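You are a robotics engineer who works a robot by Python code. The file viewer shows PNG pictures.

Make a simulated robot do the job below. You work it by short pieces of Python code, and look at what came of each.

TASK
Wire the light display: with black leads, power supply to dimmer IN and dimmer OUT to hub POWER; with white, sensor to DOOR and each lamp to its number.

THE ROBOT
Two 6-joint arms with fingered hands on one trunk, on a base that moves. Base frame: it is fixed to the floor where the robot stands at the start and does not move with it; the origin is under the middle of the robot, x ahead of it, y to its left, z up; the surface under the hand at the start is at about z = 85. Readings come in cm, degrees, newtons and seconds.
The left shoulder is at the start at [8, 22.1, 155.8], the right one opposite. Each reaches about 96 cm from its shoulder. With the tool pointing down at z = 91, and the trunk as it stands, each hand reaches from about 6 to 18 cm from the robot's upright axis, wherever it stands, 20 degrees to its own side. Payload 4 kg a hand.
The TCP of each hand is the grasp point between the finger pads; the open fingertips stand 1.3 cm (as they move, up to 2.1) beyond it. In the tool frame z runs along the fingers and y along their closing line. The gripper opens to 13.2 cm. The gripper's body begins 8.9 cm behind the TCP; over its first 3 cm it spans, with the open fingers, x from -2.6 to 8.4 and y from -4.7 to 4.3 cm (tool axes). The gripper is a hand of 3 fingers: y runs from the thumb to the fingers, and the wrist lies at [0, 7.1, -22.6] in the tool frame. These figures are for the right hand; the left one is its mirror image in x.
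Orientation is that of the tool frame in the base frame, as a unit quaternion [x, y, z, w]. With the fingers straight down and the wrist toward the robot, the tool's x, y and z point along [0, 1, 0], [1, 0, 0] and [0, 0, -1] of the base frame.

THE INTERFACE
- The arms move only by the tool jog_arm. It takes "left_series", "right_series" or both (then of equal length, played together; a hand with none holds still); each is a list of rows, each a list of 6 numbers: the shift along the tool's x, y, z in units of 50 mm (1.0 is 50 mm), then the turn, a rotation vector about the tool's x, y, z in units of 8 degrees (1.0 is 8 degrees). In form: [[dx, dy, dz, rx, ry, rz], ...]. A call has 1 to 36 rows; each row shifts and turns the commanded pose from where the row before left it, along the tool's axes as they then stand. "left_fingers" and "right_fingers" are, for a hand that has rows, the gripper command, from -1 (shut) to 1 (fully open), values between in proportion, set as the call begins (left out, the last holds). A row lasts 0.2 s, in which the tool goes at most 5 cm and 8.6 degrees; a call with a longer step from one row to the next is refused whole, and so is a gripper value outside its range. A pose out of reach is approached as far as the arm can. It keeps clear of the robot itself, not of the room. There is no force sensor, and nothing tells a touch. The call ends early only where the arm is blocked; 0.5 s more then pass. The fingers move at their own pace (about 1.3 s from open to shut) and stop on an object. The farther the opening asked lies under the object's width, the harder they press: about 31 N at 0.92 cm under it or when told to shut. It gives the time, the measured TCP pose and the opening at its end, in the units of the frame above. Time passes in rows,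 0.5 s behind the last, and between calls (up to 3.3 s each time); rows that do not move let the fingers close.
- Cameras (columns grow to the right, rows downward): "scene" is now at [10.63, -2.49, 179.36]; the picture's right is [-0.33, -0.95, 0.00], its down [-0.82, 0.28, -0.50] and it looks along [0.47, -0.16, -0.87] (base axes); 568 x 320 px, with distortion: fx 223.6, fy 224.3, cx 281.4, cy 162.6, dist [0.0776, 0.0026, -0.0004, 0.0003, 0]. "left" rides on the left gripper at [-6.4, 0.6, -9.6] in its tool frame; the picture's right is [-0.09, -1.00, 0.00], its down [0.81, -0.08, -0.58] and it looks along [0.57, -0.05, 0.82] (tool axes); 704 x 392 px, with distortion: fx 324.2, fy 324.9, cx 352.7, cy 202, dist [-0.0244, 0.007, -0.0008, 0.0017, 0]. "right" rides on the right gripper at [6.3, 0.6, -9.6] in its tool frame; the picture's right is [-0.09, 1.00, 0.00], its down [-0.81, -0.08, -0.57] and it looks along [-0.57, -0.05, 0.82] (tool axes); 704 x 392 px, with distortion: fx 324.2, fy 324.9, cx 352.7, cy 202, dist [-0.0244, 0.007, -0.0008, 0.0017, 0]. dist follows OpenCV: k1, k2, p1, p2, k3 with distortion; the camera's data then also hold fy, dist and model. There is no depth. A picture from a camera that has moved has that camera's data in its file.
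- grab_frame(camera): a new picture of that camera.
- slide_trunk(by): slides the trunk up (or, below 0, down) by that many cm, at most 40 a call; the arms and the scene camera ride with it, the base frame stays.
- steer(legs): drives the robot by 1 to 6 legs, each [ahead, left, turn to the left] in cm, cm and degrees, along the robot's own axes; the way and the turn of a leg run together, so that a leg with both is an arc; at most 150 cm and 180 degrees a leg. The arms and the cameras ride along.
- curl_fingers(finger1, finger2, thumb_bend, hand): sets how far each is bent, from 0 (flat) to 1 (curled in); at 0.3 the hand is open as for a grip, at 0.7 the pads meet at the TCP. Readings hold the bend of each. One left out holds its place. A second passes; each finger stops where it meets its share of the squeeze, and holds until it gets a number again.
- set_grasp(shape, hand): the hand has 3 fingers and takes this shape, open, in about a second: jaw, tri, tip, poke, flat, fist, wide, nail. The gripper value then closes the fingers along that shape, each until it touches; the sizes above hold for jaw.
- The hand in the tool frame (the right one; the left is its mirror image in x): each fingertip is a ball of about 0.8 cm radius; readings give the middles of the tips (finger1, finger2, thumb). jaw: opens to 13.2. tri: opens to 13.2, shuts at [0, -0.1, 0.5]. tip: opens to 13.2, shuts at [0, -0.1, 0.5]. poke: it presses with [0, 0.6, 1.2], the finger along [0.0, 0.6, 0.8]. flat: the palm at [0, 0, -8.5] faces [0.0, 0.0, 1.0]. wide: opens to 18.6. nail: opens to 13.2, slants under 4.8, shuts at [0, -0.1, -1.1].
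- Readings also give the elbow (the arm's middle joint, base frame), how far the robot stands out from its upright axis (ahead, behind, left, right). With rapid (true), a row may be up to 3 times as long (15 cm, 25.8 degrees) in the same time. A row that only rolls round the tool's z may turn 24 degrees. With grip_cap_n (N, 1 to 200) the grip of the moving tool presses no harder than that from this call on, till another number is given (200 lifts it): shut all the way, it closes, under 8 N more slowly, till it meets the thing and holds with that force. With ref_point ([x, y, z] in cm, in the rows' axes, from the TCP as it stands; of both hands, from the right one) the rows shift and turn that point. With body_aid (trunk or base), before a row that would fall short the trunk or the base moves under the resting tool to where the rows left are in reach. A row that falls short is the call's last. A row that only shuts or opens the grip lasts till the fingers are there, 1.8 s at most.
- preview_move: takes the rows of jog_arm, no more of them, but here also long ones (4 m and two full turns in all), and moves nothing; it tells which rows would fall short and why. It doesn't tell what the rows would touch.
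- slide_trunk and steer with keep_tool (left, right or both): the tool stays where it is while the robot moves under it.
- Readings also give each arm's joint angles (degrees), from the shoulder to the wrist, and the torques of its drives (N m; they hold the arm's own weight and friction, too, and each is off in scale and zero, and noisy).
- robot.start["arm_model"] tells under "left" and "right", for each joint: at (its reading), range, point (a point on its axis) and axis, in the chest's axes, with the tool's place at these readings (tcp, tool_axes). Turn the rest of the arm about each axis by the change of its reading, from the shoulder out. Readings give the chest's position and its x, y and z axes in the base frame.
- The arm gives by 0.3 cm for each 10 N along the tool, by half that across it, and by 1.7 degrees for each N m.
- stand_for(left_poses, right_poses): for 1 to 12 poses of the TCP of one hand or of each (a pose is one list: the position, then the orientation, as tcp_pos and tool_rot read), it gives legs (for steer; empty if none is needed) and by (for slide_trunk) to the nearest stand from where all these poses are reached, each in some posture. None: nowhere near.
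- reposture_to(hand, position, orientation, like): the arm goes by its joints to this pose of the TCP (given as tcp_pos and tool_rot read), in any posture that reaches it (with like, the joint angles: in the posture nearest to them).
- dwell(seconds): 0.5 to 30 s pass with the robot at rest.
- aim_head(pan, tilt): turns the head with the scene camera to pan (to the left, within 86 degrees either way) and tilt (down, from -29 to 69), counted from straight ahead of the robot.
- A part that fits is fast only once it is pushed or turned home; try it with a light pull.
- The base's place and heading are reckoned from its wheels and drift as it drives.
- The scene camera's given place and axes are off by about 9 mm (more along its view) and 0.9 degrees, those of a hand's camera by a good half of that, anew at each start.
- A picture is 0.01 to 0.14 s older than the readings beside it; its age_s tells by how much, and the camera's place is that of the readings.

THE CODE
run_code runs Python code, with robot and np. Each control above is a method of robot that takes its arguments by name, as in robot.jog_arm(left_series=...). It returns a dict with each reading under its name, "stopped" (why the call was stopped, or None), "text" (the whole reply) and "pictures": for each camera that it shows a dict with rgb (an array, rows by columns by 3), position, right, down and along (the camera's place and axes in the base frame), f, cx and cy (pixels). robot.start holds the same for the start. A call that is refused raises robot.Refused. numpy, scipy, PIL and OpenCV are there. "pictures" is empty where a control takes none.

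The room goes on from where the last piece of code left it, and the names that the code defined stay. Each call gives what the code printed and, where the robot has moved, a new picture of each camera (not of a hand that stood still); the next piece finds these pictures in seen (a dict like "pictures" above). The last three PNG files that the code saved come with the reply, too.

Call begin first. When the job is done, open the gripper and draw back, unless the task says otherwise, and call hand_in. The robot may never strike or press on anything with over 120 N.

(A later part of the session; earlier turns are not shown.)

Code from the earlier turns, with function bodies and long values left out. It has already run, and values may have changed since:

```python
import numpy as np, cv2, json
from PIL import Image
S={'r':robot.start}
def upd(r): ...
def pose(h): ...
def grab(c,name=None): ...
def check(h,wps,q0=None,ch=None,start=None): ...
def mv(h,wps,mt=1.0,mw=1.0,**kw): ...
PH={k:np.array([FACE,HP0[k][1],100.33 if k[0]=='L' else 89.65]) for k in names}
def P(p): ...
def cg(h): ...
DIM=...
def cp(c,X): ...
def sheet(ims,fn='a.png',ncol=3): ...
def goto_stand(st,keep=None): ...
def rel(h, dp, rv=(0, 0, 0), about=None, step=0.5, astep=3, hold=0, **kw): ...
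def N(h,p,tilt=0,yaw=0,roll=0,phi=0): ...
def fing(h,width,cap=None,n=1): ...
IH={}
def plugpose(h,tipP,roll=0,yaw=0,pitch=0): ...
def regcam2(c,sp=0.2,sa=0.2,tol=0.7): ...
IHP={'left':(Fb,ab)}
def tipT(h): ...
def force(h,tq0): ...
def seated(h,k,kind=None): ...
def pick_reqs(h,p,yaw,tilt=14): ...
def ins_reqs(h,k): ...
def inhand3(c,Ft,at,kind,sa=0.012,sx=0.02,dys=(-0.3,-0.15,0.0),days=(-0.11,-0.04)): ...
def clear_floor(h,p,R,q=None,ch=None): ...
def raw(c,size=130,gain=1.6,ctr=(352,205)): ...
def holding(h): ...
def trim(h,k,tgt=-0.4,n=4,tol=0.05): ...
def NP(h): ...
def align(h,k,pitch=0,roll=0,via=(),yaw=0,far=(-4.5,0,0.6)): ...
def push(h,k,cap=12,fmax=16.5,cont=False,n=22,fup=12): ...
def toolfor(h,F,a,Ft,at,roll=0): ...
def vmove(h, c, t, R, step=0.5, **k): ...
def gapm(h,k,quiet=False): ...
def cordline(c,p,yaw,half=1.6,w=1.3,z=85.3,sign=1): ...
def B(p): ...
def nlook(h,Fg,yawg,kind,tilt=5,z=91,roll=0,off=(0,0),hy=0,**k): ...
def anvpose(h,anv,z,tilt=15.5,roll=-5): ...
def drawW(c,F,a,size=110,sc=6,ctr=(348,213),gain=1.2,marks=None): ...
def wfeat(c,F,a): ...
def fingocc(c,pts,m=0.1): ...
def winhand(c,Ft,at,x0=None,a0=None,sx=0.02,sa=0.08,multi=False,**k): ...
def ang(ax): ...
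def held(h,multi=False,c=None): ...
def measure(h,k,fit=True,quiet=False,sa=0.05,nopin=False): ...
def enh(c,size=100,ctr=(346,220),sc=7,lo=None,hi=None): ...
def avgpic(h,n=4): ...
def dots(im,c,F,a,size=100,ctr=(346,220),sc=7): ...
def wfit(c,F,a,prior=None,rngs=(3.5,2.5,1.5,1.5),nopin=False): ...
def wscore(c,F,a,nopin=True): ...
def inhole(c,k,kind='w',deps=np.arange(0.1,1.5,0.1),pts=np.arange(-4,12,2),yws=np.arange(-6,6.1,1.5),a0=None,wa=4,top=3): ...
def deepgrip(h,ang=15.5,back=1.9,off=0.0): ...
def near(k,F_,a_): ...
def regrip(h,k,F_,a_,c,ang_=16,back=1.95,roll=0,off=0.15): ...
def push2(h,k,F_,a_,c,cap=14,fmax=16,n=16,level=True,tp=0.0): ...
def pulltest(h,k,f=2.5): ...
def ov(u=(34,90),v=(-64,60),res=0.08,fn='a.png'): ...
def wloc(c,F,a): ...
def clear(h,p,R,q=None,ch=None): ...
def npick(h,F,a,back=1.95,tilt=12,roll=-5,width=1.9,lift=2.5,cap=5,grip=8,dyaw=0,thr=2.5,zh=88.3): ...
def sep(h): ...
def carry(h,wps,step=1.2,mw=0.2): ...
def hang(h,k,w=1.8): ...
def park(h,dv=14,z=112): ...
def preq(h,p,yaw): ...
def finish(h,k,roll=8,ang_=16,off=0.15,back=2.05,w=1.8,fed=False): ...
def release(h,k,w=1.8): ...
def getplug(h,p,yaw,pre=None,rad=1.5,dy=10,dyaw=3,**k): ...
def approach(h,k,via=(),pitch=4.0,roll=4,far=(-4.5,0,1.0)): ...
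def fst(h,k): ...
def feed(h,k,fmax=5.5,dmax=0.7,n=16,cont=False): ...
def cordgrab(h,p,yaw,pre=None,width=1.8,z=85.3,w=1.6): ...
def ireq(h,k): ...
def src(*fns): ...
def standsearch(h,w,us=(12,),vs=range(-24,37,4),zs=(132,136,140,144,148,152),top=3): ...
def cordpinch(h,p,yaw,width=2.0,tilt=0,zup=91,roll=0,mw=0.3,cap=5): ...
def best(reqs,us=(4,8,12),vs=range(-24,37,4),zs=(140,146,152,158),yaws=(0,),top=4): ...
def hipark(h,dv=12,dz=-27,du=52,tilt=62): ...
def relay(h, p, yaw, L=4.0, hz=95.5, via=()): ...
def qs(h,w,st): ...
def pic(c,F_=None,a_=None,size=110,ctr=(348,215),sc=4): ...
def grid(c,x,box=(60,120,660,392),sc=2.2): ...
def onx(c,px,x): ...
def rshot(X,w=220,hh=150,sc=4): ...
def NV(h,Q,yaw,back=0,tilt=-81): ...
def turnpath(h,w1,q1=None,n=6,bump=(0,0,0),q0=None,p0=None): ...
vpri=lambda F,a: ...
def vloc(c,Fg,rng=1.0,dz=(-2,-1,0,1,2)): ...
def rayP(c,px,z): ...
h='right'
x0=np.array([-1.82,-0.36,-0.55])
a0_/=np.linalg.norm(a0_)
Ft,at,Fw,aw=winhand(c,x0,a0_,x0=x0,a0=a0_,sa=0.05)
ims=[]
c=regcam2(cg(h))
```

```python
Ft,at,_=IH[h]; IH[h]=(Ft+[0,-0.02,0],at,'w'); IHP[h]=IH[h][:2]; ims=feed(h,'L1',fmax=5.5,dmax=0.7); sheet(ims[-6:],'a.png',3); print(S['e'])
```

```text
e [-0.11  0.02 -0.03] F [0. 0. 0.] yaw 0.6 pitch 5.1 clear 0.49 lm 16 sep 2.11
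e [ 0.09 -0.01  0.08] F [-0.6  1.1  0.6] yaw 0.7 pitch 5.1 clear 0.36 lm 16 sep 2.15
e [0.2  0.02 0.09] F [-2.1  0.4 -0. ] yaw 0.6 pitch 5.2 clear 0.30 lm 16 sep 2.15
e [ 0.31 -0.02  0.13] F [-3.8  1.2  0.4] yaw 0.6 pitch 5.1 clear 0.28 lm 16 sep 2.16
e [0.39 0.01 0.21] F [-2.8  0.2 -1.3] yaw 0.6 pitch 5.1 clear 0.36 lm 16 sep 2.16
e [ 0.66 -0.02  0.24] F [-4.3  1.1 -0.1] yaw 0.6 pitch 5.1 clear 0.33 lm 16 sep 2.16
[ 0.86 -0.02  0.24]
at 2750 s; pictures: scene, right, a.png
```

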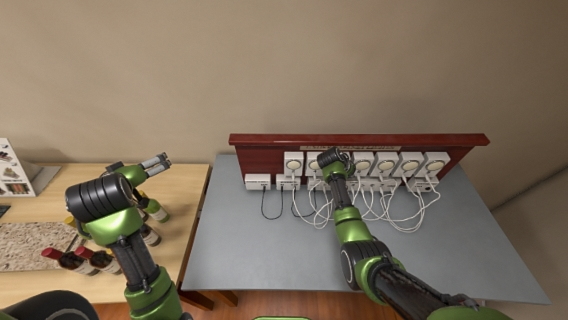

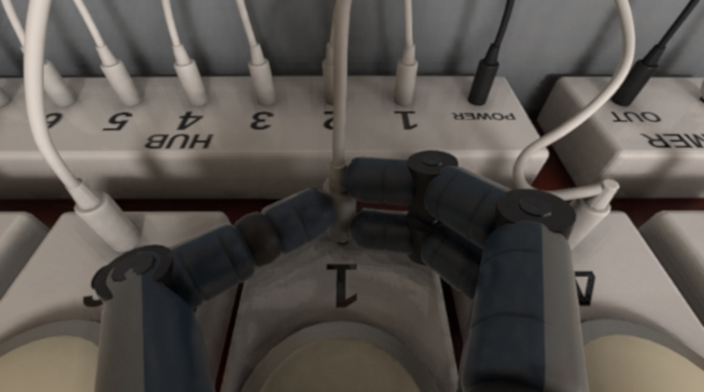

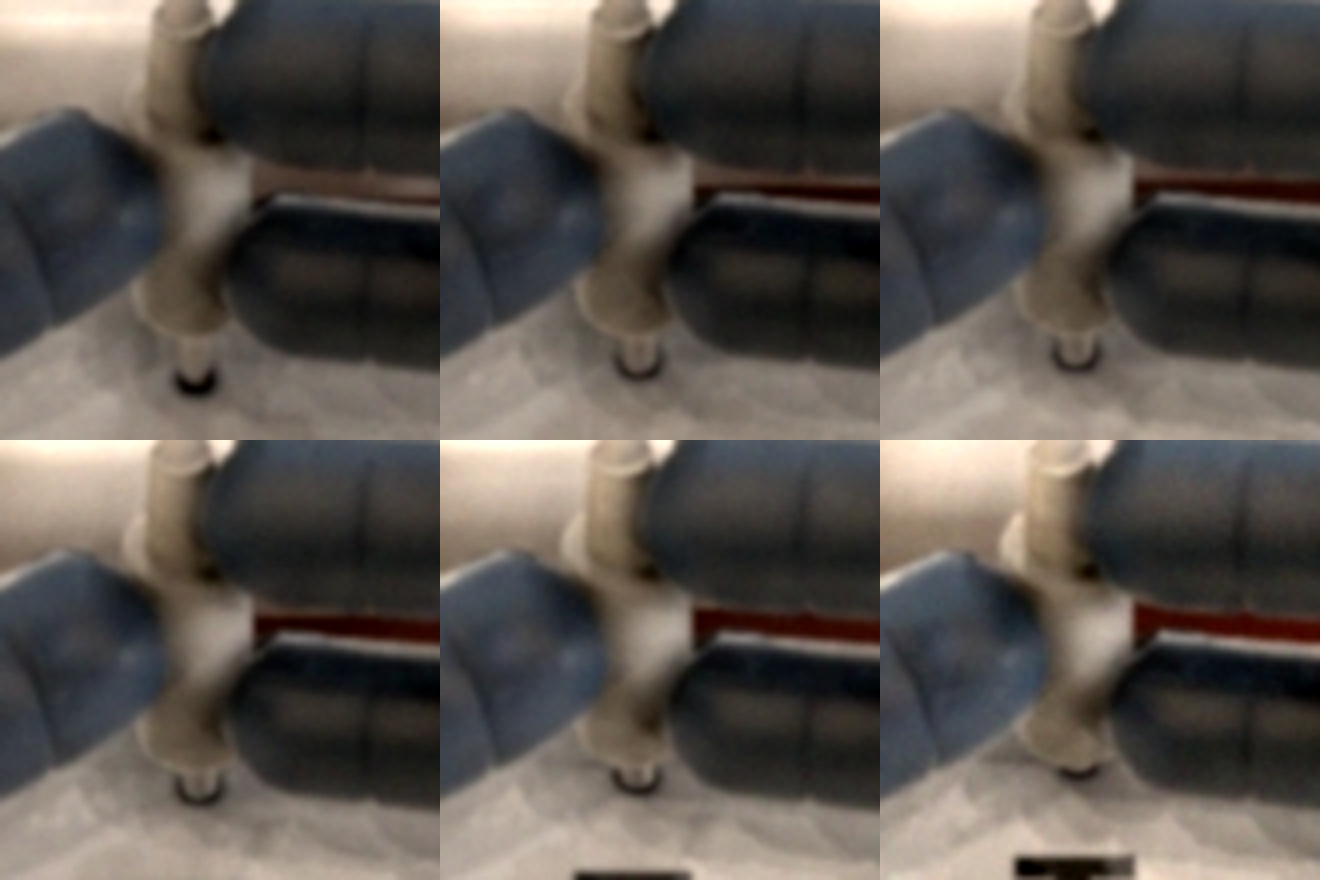

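```python
print(finish(h,'L1',roll=2,ang_=18,fed=True))
```

```text
inhole gap 0.81 yaw 0.0 pitch 1.2 [(54, 89)] [9, 4, 9, 3, 19, 0, 0, 0, 10] Ft [-1.79 -0.27 -0.31] [-0.97 -0.08  0.24] lm 16
inhole gap 0.73 yaw 0.2 pitch 2.2 [(61, 96)] [8, 8, 10, 6, 21, 0, 0, 2, 6] Ft [-1.91 -0.1  -0.33] [-0.95 -0.08  0.29] lm 15
inhole gap 0.65 yaw 1.3 pitch 2.7 [(38, 61)] [7, 11, 11, 2, 5, 0, 0, 2, 0] Ft [-2.01 -0.1  -0.29] [-0.96 -0.06  0.29] lm 15
[[1.27, 0.99, -0.94], [-1.13, 1.14, -1.09], [0.0, -1.1, -1.13]]
gap 0.59 off [ 0.02 -0.01] yaw 0.2 pitch 0.6 F [0. 0. 0.] clear 0.41 lm 16
gap 0.52 off [ 0.04 -0.02] yaw 0.2 pitch 0.5 F [-1.1 -1.1 -0.4] clear 0.36 lm 16
gap 0.43 off [ 0.05 -0.06] yaw 0.1 pitch 0.5 F [-2.7 -1.7 -0.3] clear 0.29 lm 16
gap 0.32 off [ 0.05 -0.09] yaw 0.1 pitch 0.4 F [-5.  -1.4  0.3] clear 0.25 lm 17
gap -0.05 off [ 0.01 -0.03] yaw 0.2 pitch 0.3 F [-2.6 -0.8 -2.2] clear 0.12 lm 17
gap -0.15 off [-0.01 -0.04] yaw 0.2 pitch 0.3 F [-5.2 -0.1 -0.1] clear 0.11 lm 16
gap -0.17 off [-0.   -0.05] yaw 0.1 pitch 0.3 F [-7.9 -1.1  0.4] clear 0.10 lm 16
gap -0.21 off [-0.02 -0.08] yaw 0.2 pitch 0.3 F [-12.3   0.1   0.7] clear 0.07 lm 16
inhole gap -0.12 yaw 0.1 pitch 1.7 [(44, 62)] [10, 7, 9, 8, 4, 0, 0, 3, 3] Ft [-1.94 -0.1  -0.4 ] [-0.96 -0.06  0.26] lm 16
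HOME
pull: gap -0.11 F [ 4.9 -1.9 -1.2]
inhole gap 0.01 yaw 0.0 pitch -0.3 [(52, 90)] [2, 14, 9, 7, 10, 0, 0, 4, 6] Ft [-1.67 -0.01 -0.36] [-0.95 -0.06  0.3 ] lm 15
inhole gap -0.09 yaw -0.2 pitch 2.4 [(60, 91)] [15, 17, 2, 6, 14, 0, 0, 1, 5] Ft [-1.73 -0.05  2.12] [-0.96 -0.07  0.26] lm 17
DONE L1
True
at 2767 s; pictures: scene, right, a.png
```

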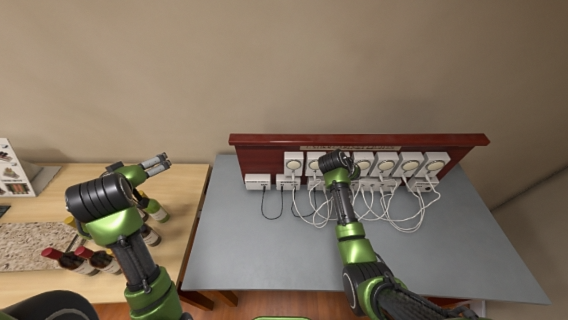

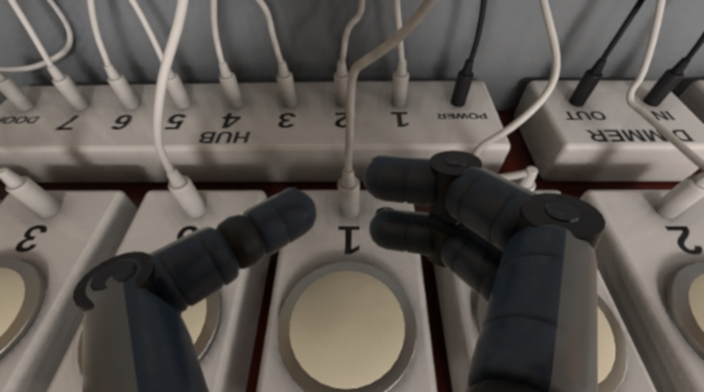

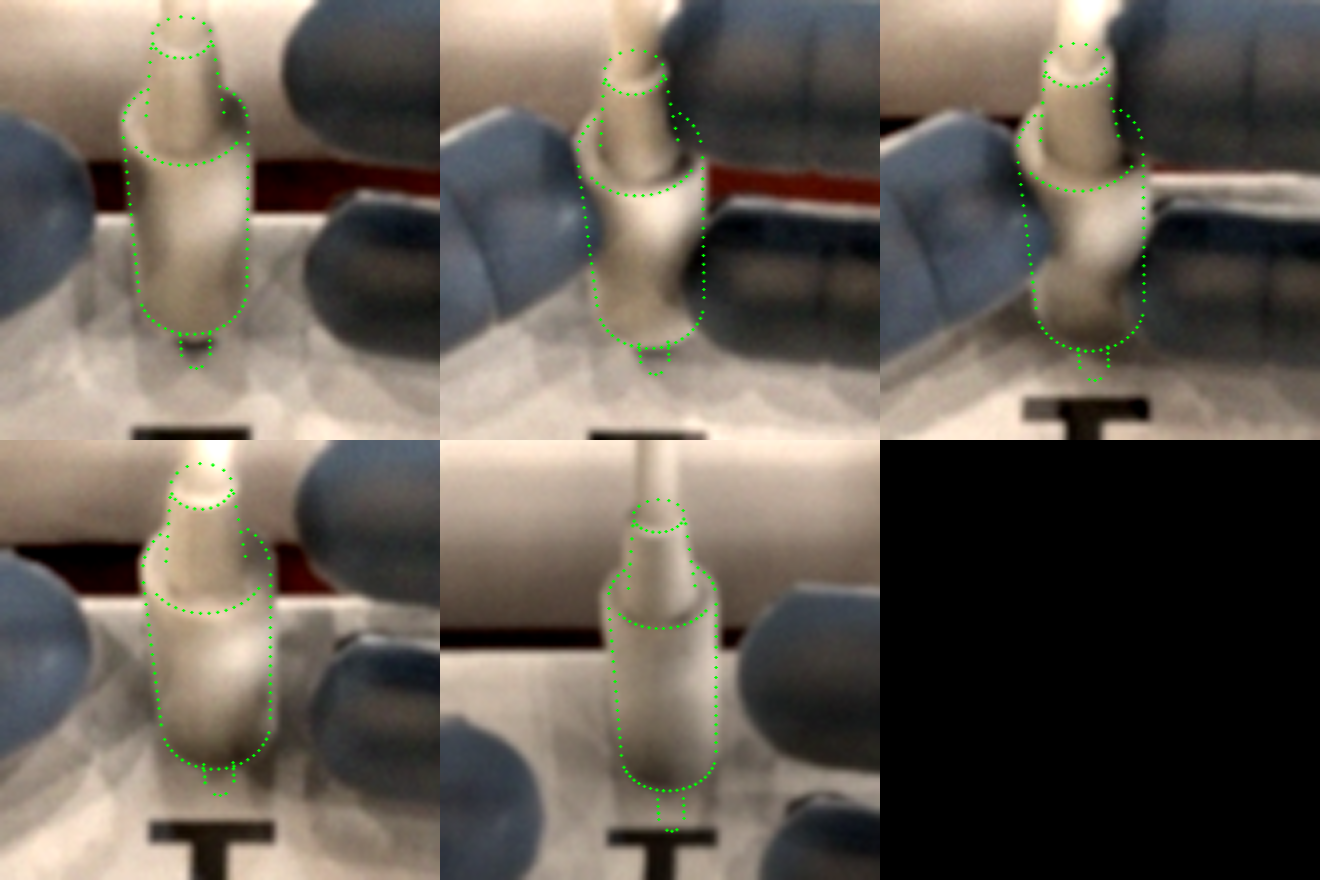

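```python
rel(h,(-1,0,5),step=1.5)
print(PH); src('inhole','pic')
VIEW={}
for v_ in (28,18,8,-2,-12):
    w=N(h,(73.3,v_,109.5),20,10 if v_>15 else 3); ck=check(h,[w]); print(v_,ck)
    if ck['margin']>2 and ck['wall']>1.2: mv(h,[w],quiet=True,step=2); VIEW[v_]=regcam2(cg(h))
ks=list(VIEW); Image.fromarray(np.clip(np.vstack([np.hstack([VIEW[k]['rgb'] for k in ks[:2]]),np.hstack([VIEW[k]['rgb'] for k in ks[2:4]])])*1.25,0,255).astype(np.uint8)).save('a.png')
```

```text
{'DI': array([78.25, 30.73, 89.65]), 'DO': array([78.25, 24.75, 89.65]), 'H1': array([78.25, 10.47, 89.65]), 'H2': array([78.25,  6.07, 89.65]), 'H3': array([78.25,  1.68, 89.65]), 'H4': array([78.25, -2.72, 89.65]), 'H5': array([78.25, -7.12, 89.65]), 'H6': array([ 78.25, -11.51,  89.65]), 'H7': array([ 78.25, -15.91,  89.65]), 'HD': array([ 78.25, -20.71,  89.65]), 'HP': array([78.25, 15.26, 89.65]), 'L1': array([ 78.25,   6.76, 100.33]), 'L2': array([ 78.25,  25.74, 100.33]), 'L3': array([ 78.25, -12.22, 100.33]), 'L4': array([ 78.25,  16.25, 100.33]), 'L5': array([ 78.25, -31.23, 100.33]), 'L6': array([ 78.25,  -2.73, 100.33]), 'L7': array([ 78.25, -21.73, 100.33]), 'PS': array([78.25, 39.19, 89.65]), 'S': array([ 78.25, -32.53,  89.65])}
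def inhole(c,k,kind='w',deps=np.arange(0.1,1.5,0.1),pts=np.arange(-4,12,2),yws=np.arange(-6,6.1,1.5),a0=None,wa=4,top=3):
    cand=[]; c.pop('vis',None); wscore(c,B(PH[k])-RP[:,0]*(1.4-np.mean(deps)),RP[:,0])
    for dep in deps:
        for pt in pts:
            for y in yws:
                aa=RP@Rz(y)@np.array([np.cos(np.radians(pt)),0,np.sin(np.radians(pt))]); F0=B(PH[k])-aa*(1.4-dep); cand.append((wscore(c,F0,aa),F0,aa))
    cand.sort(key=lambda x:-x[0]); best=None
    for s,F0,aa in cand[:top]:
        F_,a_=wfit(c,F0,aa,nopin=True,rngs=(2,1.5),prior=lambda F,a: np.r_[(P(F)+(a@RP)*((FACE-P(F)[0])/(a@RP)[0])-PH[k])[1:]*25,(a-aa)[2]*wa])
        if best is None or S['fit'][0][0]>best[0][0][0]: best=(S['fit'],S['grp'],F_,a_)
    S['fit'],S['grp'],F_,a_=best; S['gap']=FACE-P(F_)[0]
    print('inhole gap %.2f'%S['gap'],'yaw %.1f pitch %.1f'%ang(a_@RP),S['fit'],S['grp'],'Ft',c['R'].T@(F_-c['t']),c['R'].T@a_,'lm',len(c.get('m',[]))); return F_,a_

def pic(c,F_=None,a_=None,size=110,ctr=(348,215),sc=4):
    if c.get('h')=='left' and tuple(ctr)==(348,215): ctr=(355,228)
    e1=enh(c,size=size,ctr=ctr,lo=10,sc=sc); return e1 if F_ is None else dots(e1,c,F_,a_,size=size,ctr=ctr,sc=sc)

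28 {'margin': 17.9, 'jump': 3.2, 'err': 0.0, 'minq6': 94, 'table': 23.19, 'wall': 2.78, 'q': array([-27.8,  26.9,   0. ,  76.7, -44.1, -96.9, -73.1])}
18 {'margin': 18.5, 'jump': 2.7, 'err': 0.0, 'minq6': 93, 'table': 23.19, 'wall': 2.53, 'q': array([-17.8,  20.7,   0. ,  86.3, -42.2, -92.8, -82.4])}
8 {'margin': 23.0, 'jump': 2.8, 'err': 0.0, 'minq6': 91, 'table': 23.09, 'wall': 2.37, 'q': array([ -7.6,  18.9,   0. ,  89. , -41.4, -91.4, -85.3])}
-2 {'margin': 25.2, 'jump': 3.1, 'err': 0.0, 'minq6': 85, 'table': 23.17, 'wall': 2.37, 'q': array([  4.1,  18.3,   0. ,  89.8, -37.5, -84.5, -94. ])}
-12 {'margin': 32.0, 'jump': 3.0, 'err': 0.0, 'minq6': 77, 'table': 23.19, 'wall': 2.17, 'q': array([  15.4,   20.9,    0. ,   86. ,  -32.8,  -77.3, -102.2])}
at 2779 s; pictures: scene, right, a.png
```

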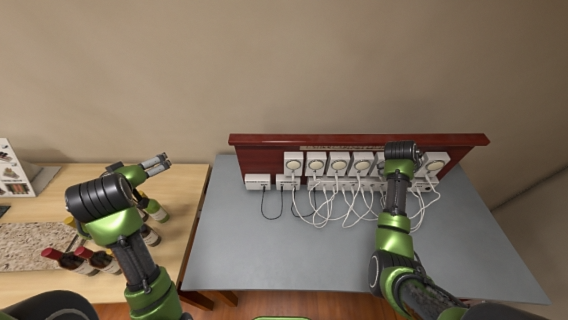

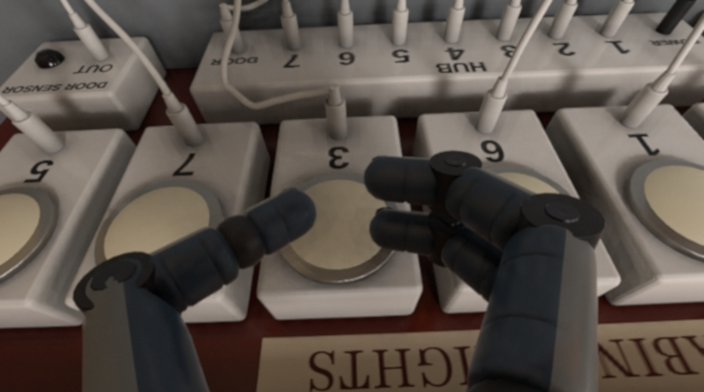

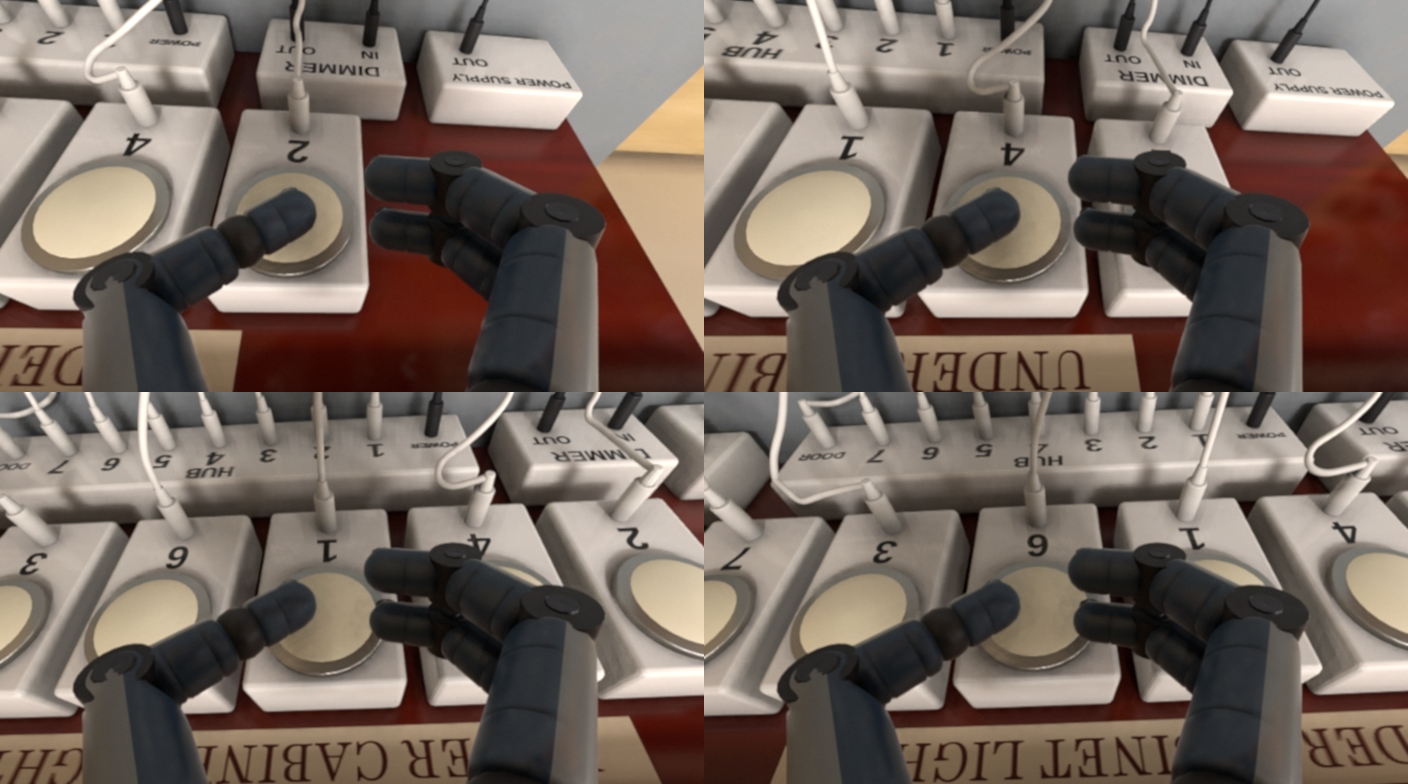

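```python
print(DIM); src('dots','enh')
V2={}
for v_ in (-24,-14,-3,8,20,31):
    w=N(h,(72.6,v_,108.5),13,8 if v_>15 else 3); ck=check(h,[w]); print(v_,ck['margin'],ck['wall'])
    if ck['margin']>2 and ck['wall']>1.2: mv(h,[w],quiet=True,step=2); V2[v_]=regcam2(cg(h)); print('  lm',len(V2[v_]['m']),V2[v_]['rms'])
```

```text
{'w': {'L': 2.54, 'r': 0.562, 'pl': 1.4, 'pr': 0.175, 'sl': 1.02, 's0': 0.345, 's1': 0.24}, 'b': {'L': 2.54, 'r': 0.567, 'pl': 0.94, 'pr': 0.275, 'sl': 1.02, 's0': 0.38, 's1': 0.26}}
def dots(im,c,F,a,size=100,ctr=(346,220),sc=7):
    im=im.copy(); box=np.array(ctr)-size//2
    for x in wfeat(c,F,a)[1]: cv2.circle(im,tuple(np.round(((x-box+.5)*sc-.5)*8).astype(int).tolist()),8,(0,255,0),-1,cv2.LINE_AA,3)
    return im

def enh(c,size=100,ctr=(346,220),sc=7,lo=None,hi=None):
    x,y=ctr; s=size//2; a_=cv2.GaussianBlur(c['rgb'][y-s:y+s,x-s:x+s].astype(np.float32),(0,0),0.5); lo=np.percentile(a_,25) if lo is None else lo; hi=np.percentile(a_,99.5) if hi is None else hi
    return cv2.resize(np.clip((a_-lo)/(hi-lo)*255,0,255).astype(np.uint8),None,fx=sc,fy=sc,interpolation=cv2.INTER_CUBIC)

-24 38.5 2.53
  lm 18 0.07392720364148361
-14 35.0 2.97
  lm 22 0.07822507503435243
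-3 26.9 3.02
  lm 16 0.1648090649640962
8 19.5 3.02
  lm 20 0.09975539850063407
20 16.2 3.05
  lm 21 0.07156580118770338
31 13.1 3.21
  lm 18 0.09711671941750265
at 2790 s; pictures: scene, right
```

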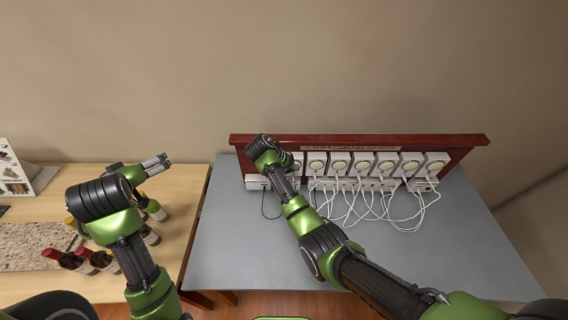

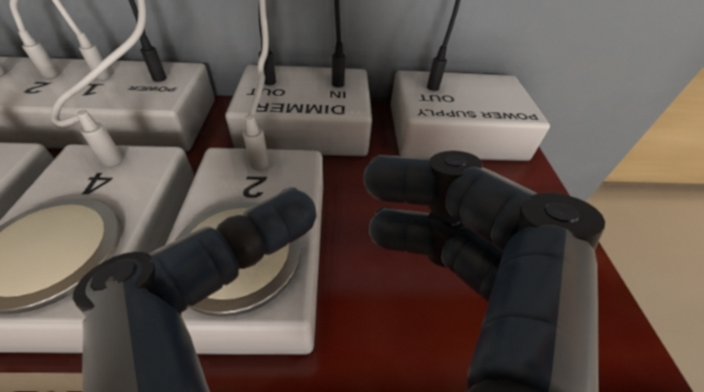

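```python
def seatcrop(c,k,sz=300):
    kind='b' if k in('PS','DI','DO','HP') else 'w'; D=DIM[kind]; H=PH[k]
    ctr=cp(c,B(H-[1.4,0,0])[None])[0]; s=int(np.ceil(2.6*324/np.linalg.norm(B(H)-c['position'])))
    x0,y0=int(ctr[0])-s,int(ctr[1])-s; im=cv2.copyMakeBorder(c['rgb'],80,80,80,80,cv2.BORDER_REPLICATE)[y0+80:y0+80+2*s,x0+80:x0+80+2*s].astype(np.float32)
    lo,hi=np.percentile(im,1),np.percentile(im,99.7); im=cv2.resize(np.clip((im-lo)/(hi-lo)*255,0,255).astype(np.uint8),(sz,sz),interpolation=cv2.INTER_CUBIC); sc=sz/(2*s)
    for du in (0,D['L']):
        th=np.radians(np.linspace(-90,90,9)); X=H+np.c_[-du*np.ones(9),D['r']*np.sin(th),D['r']*np.cos(th)]
        for x in cp(c,B(X)): cv2.circle(im,tuple(np.round(((x-[x0,y0]+.5)*sc-.5)*8).astype(int).tolist()),9,(0,255,0),-1,cv2.LINE_AA,3)
    cv2.putText(im,k,(5,22),cv2.FONT_HERSHEY_SIMPLEX,0.7,(255,255,0),2); return im
sel={'PS':31,'DI':31,'DO':20,'HP':8,'H1':8,'H2':-3,'H3':8,'H4':-14,'H5':-3,'H6':-14,'H7':-14,'HD':-14,'S':-24,'L2':31,'L4':20,'L1':8,'L6':-3,'L3':-14,'L7':-24,'L5':-24}
sheet([seatcrop(V2[v_],k) for k,v_ in sel.items()],'a.png',5)
```

```text
at 2790 s; pictures: a.png
```

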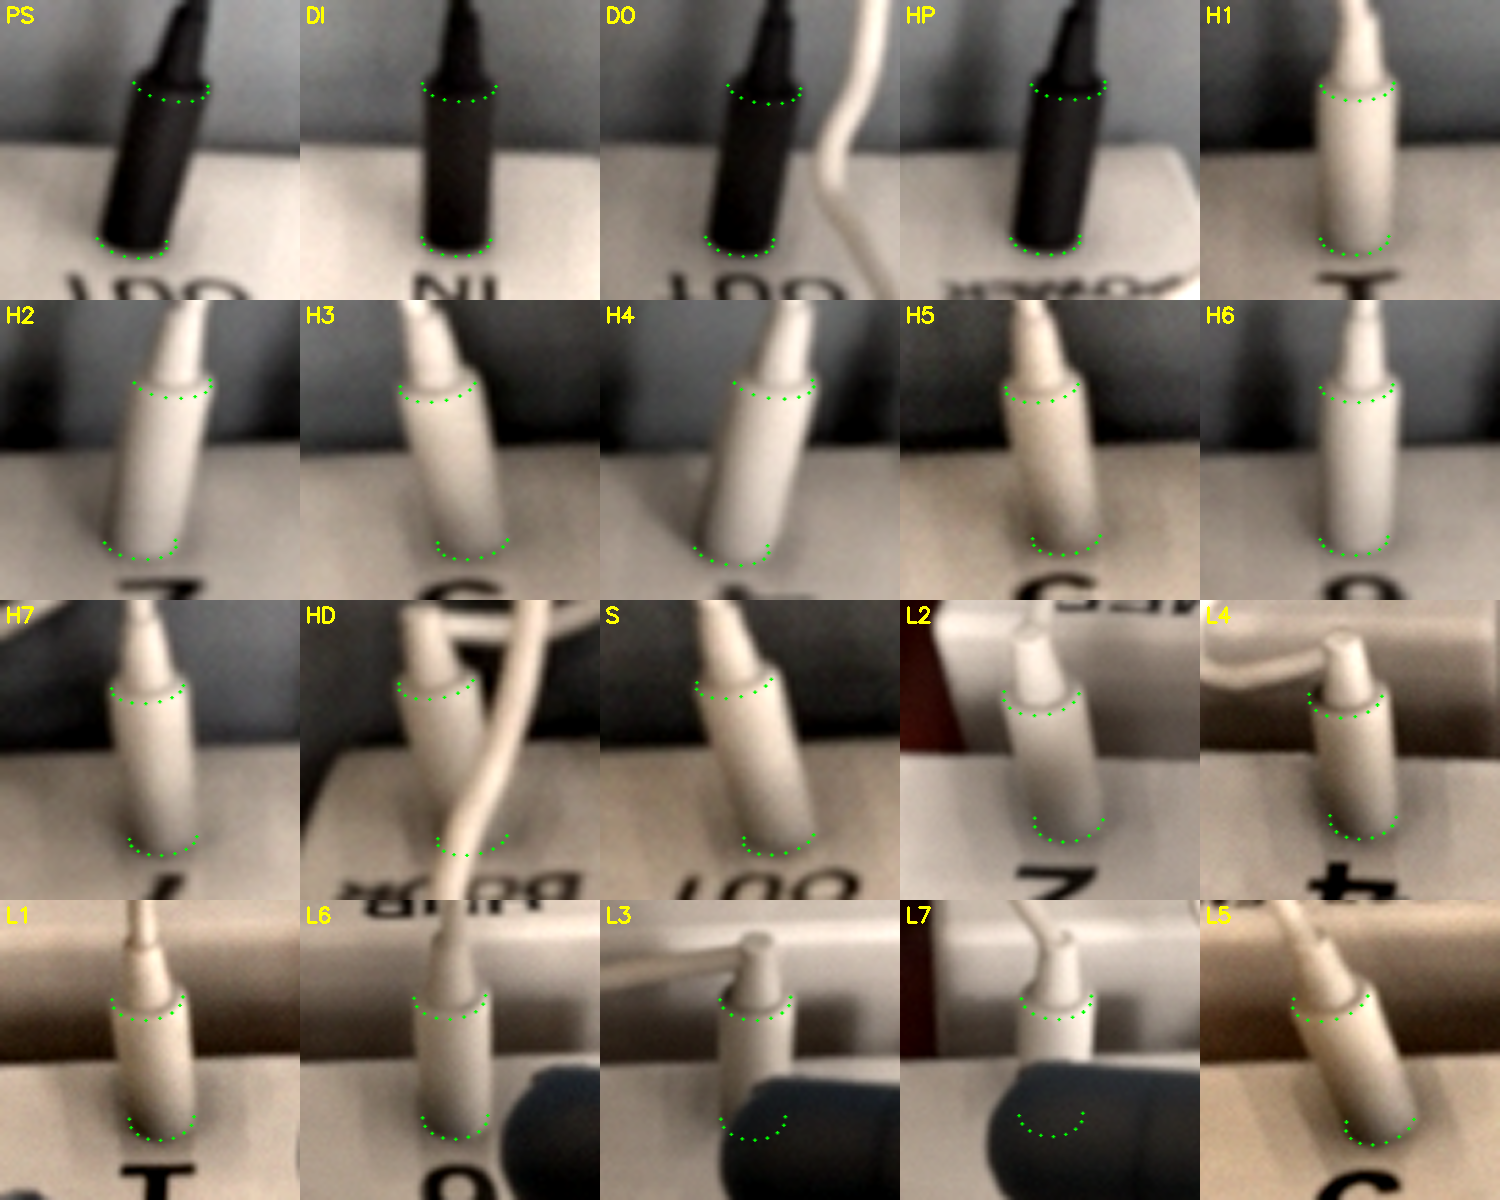

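```python
rel(h,(-8,0,4),step=2); mv(h,[N(h,(56,10,115),30,5)],quiet=True); park(h,dv=18,z=118)
goto_stand((0,4,157,0))
for hh in ('left','right'): upd(robot.set_grasp(shape='jaw',hand=hh)); fing(hh,13.2,cap=30)
p=grab('scene'); s0=robot.start['pictures']['scene']['rgb']
Image.fromarray(np.vstack([cv2.resize(s0,None,fx=2.4,fy=2.4,interpolation=cv2.INTER_CUBIC),cv2.resize(p['rgb'],None,fx=2.4,fy=2.4,interpolation=cv2.INTER_CUBIC)])).save('b.png')
ov(u=(40,104),v=(-55,55),res=0.07)
for hh in ('left','right'): print(hh,P(pose(hh)[0]),S['r'][hh+'_width'])
```

```text
stand [  0.07   4.13 156.83  -0.09] [53.3, 29.0, 44.0, 50.0]
left [ 52.13  39.8  130.42] 13.19
right [ 49.93 -37.75 118.85] 13.2
at 2802 s; pictures: scene, right, left, b.png, a.png
```

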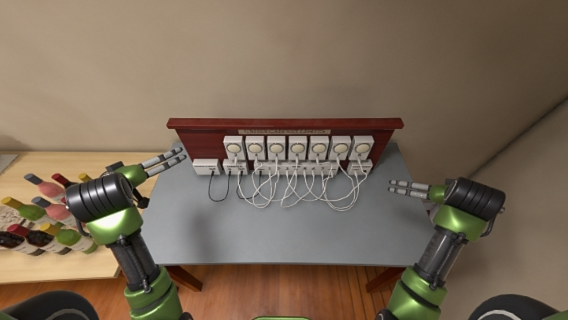

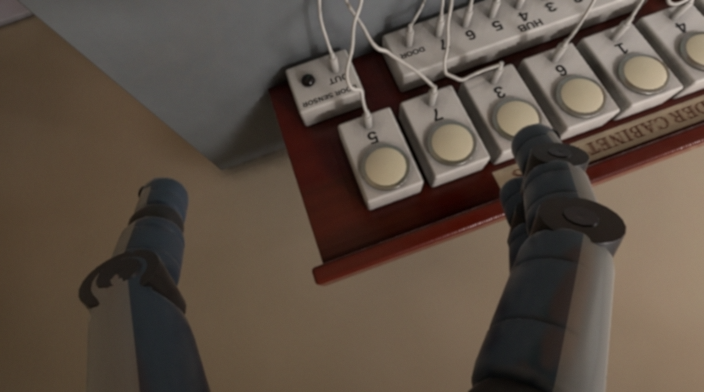

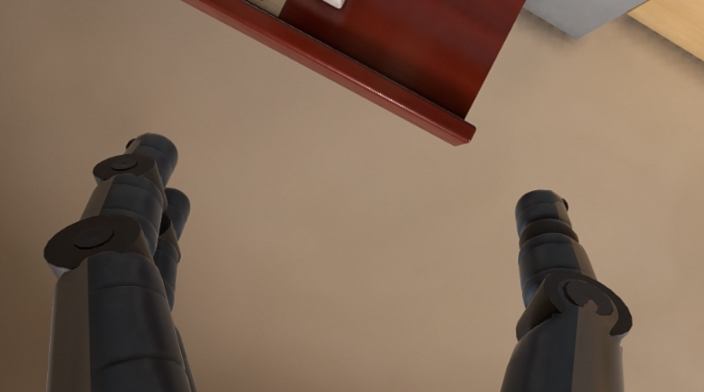

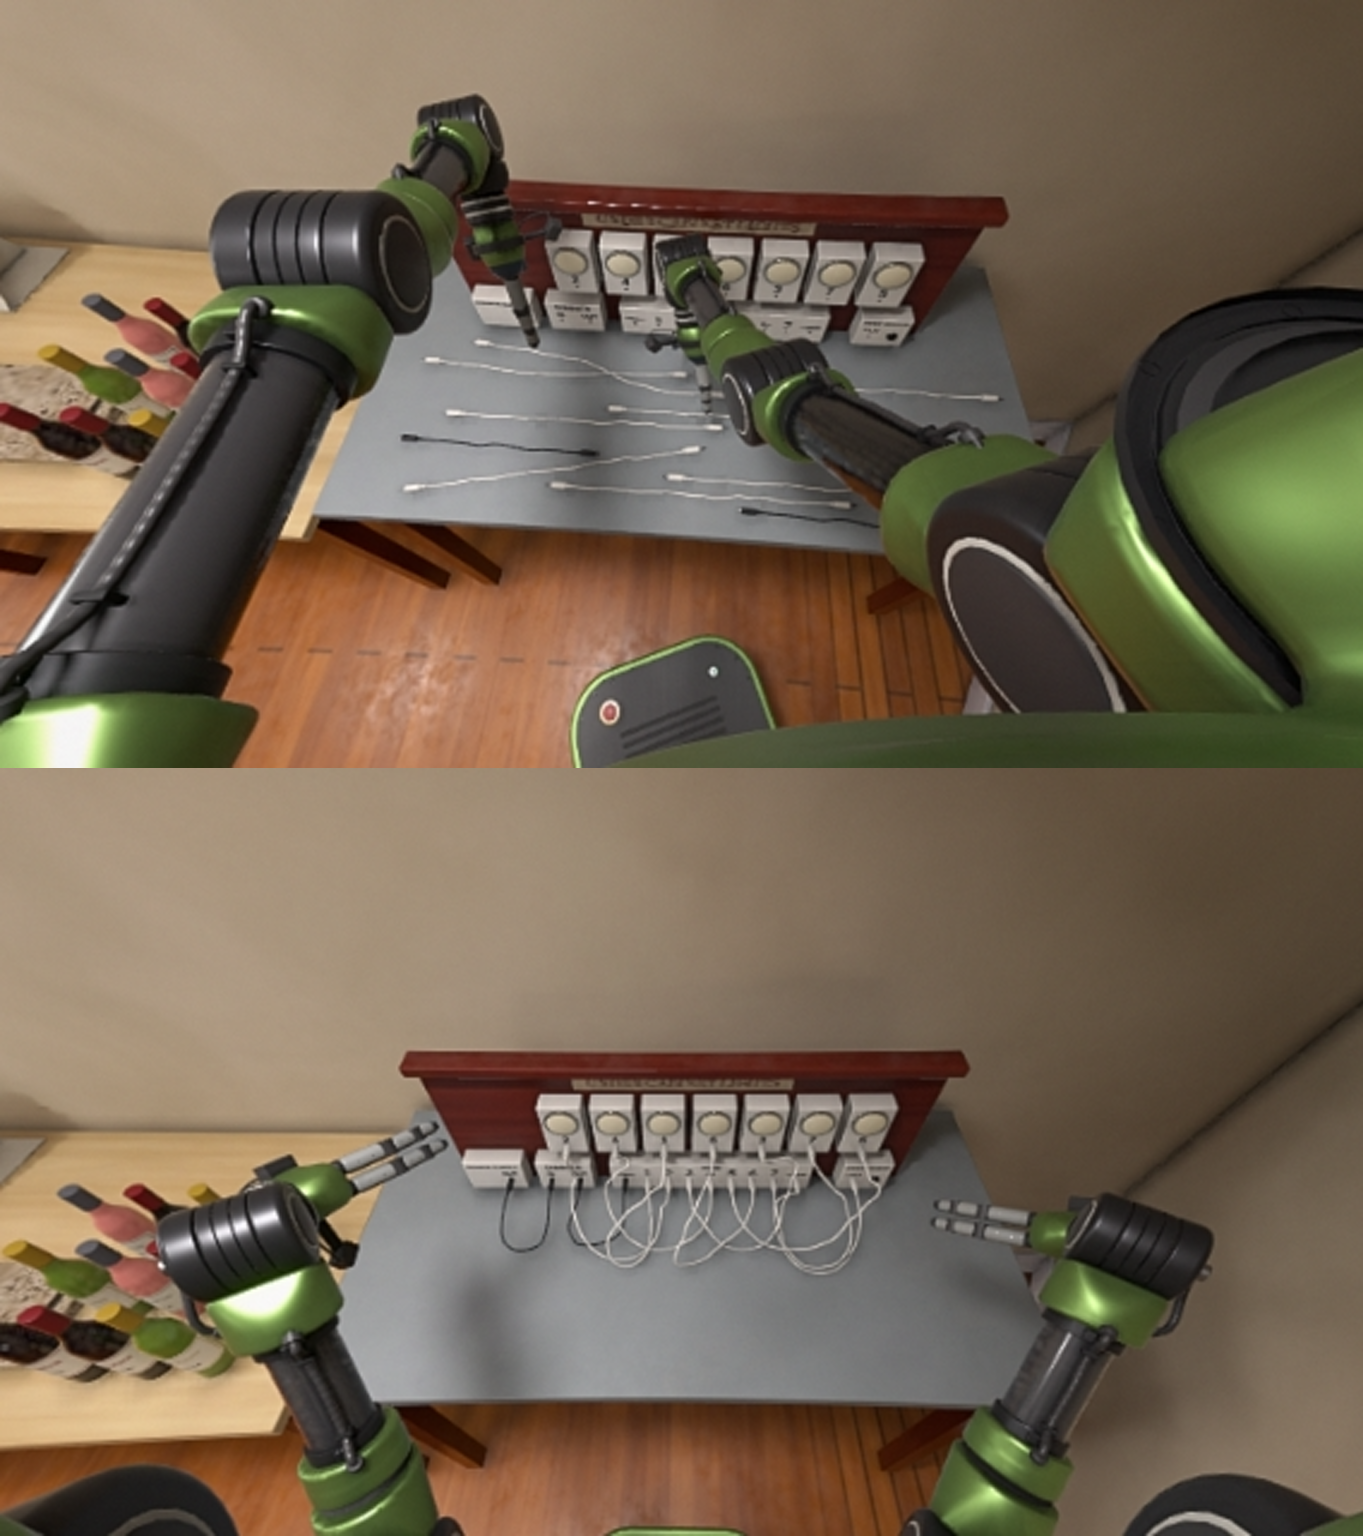

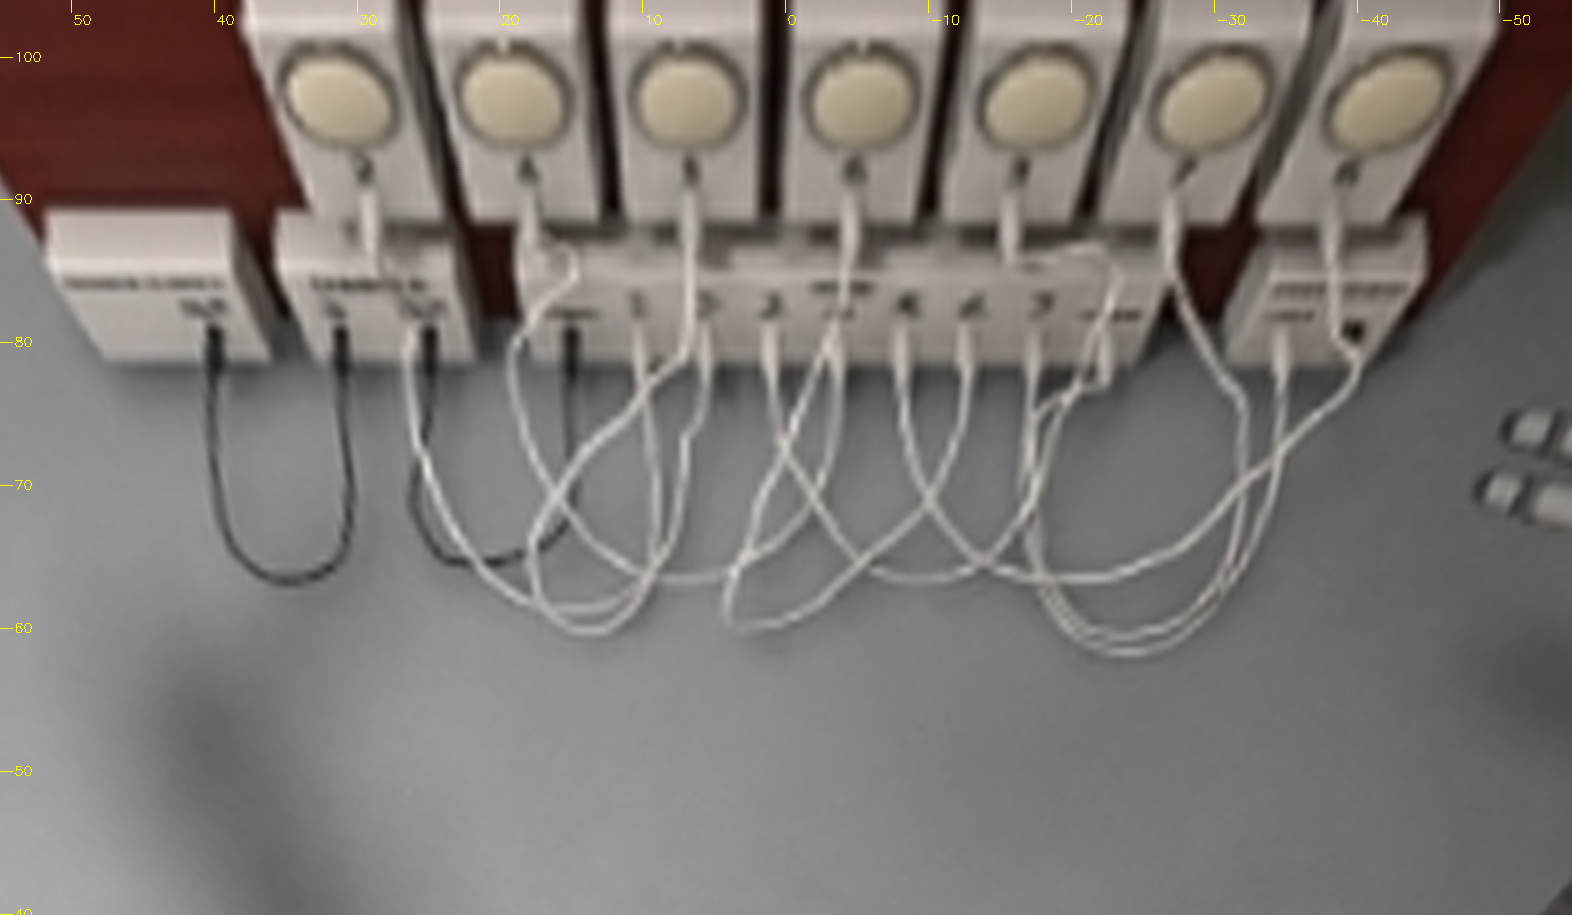

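Request:
hand_in()

```text
Handed in.
```

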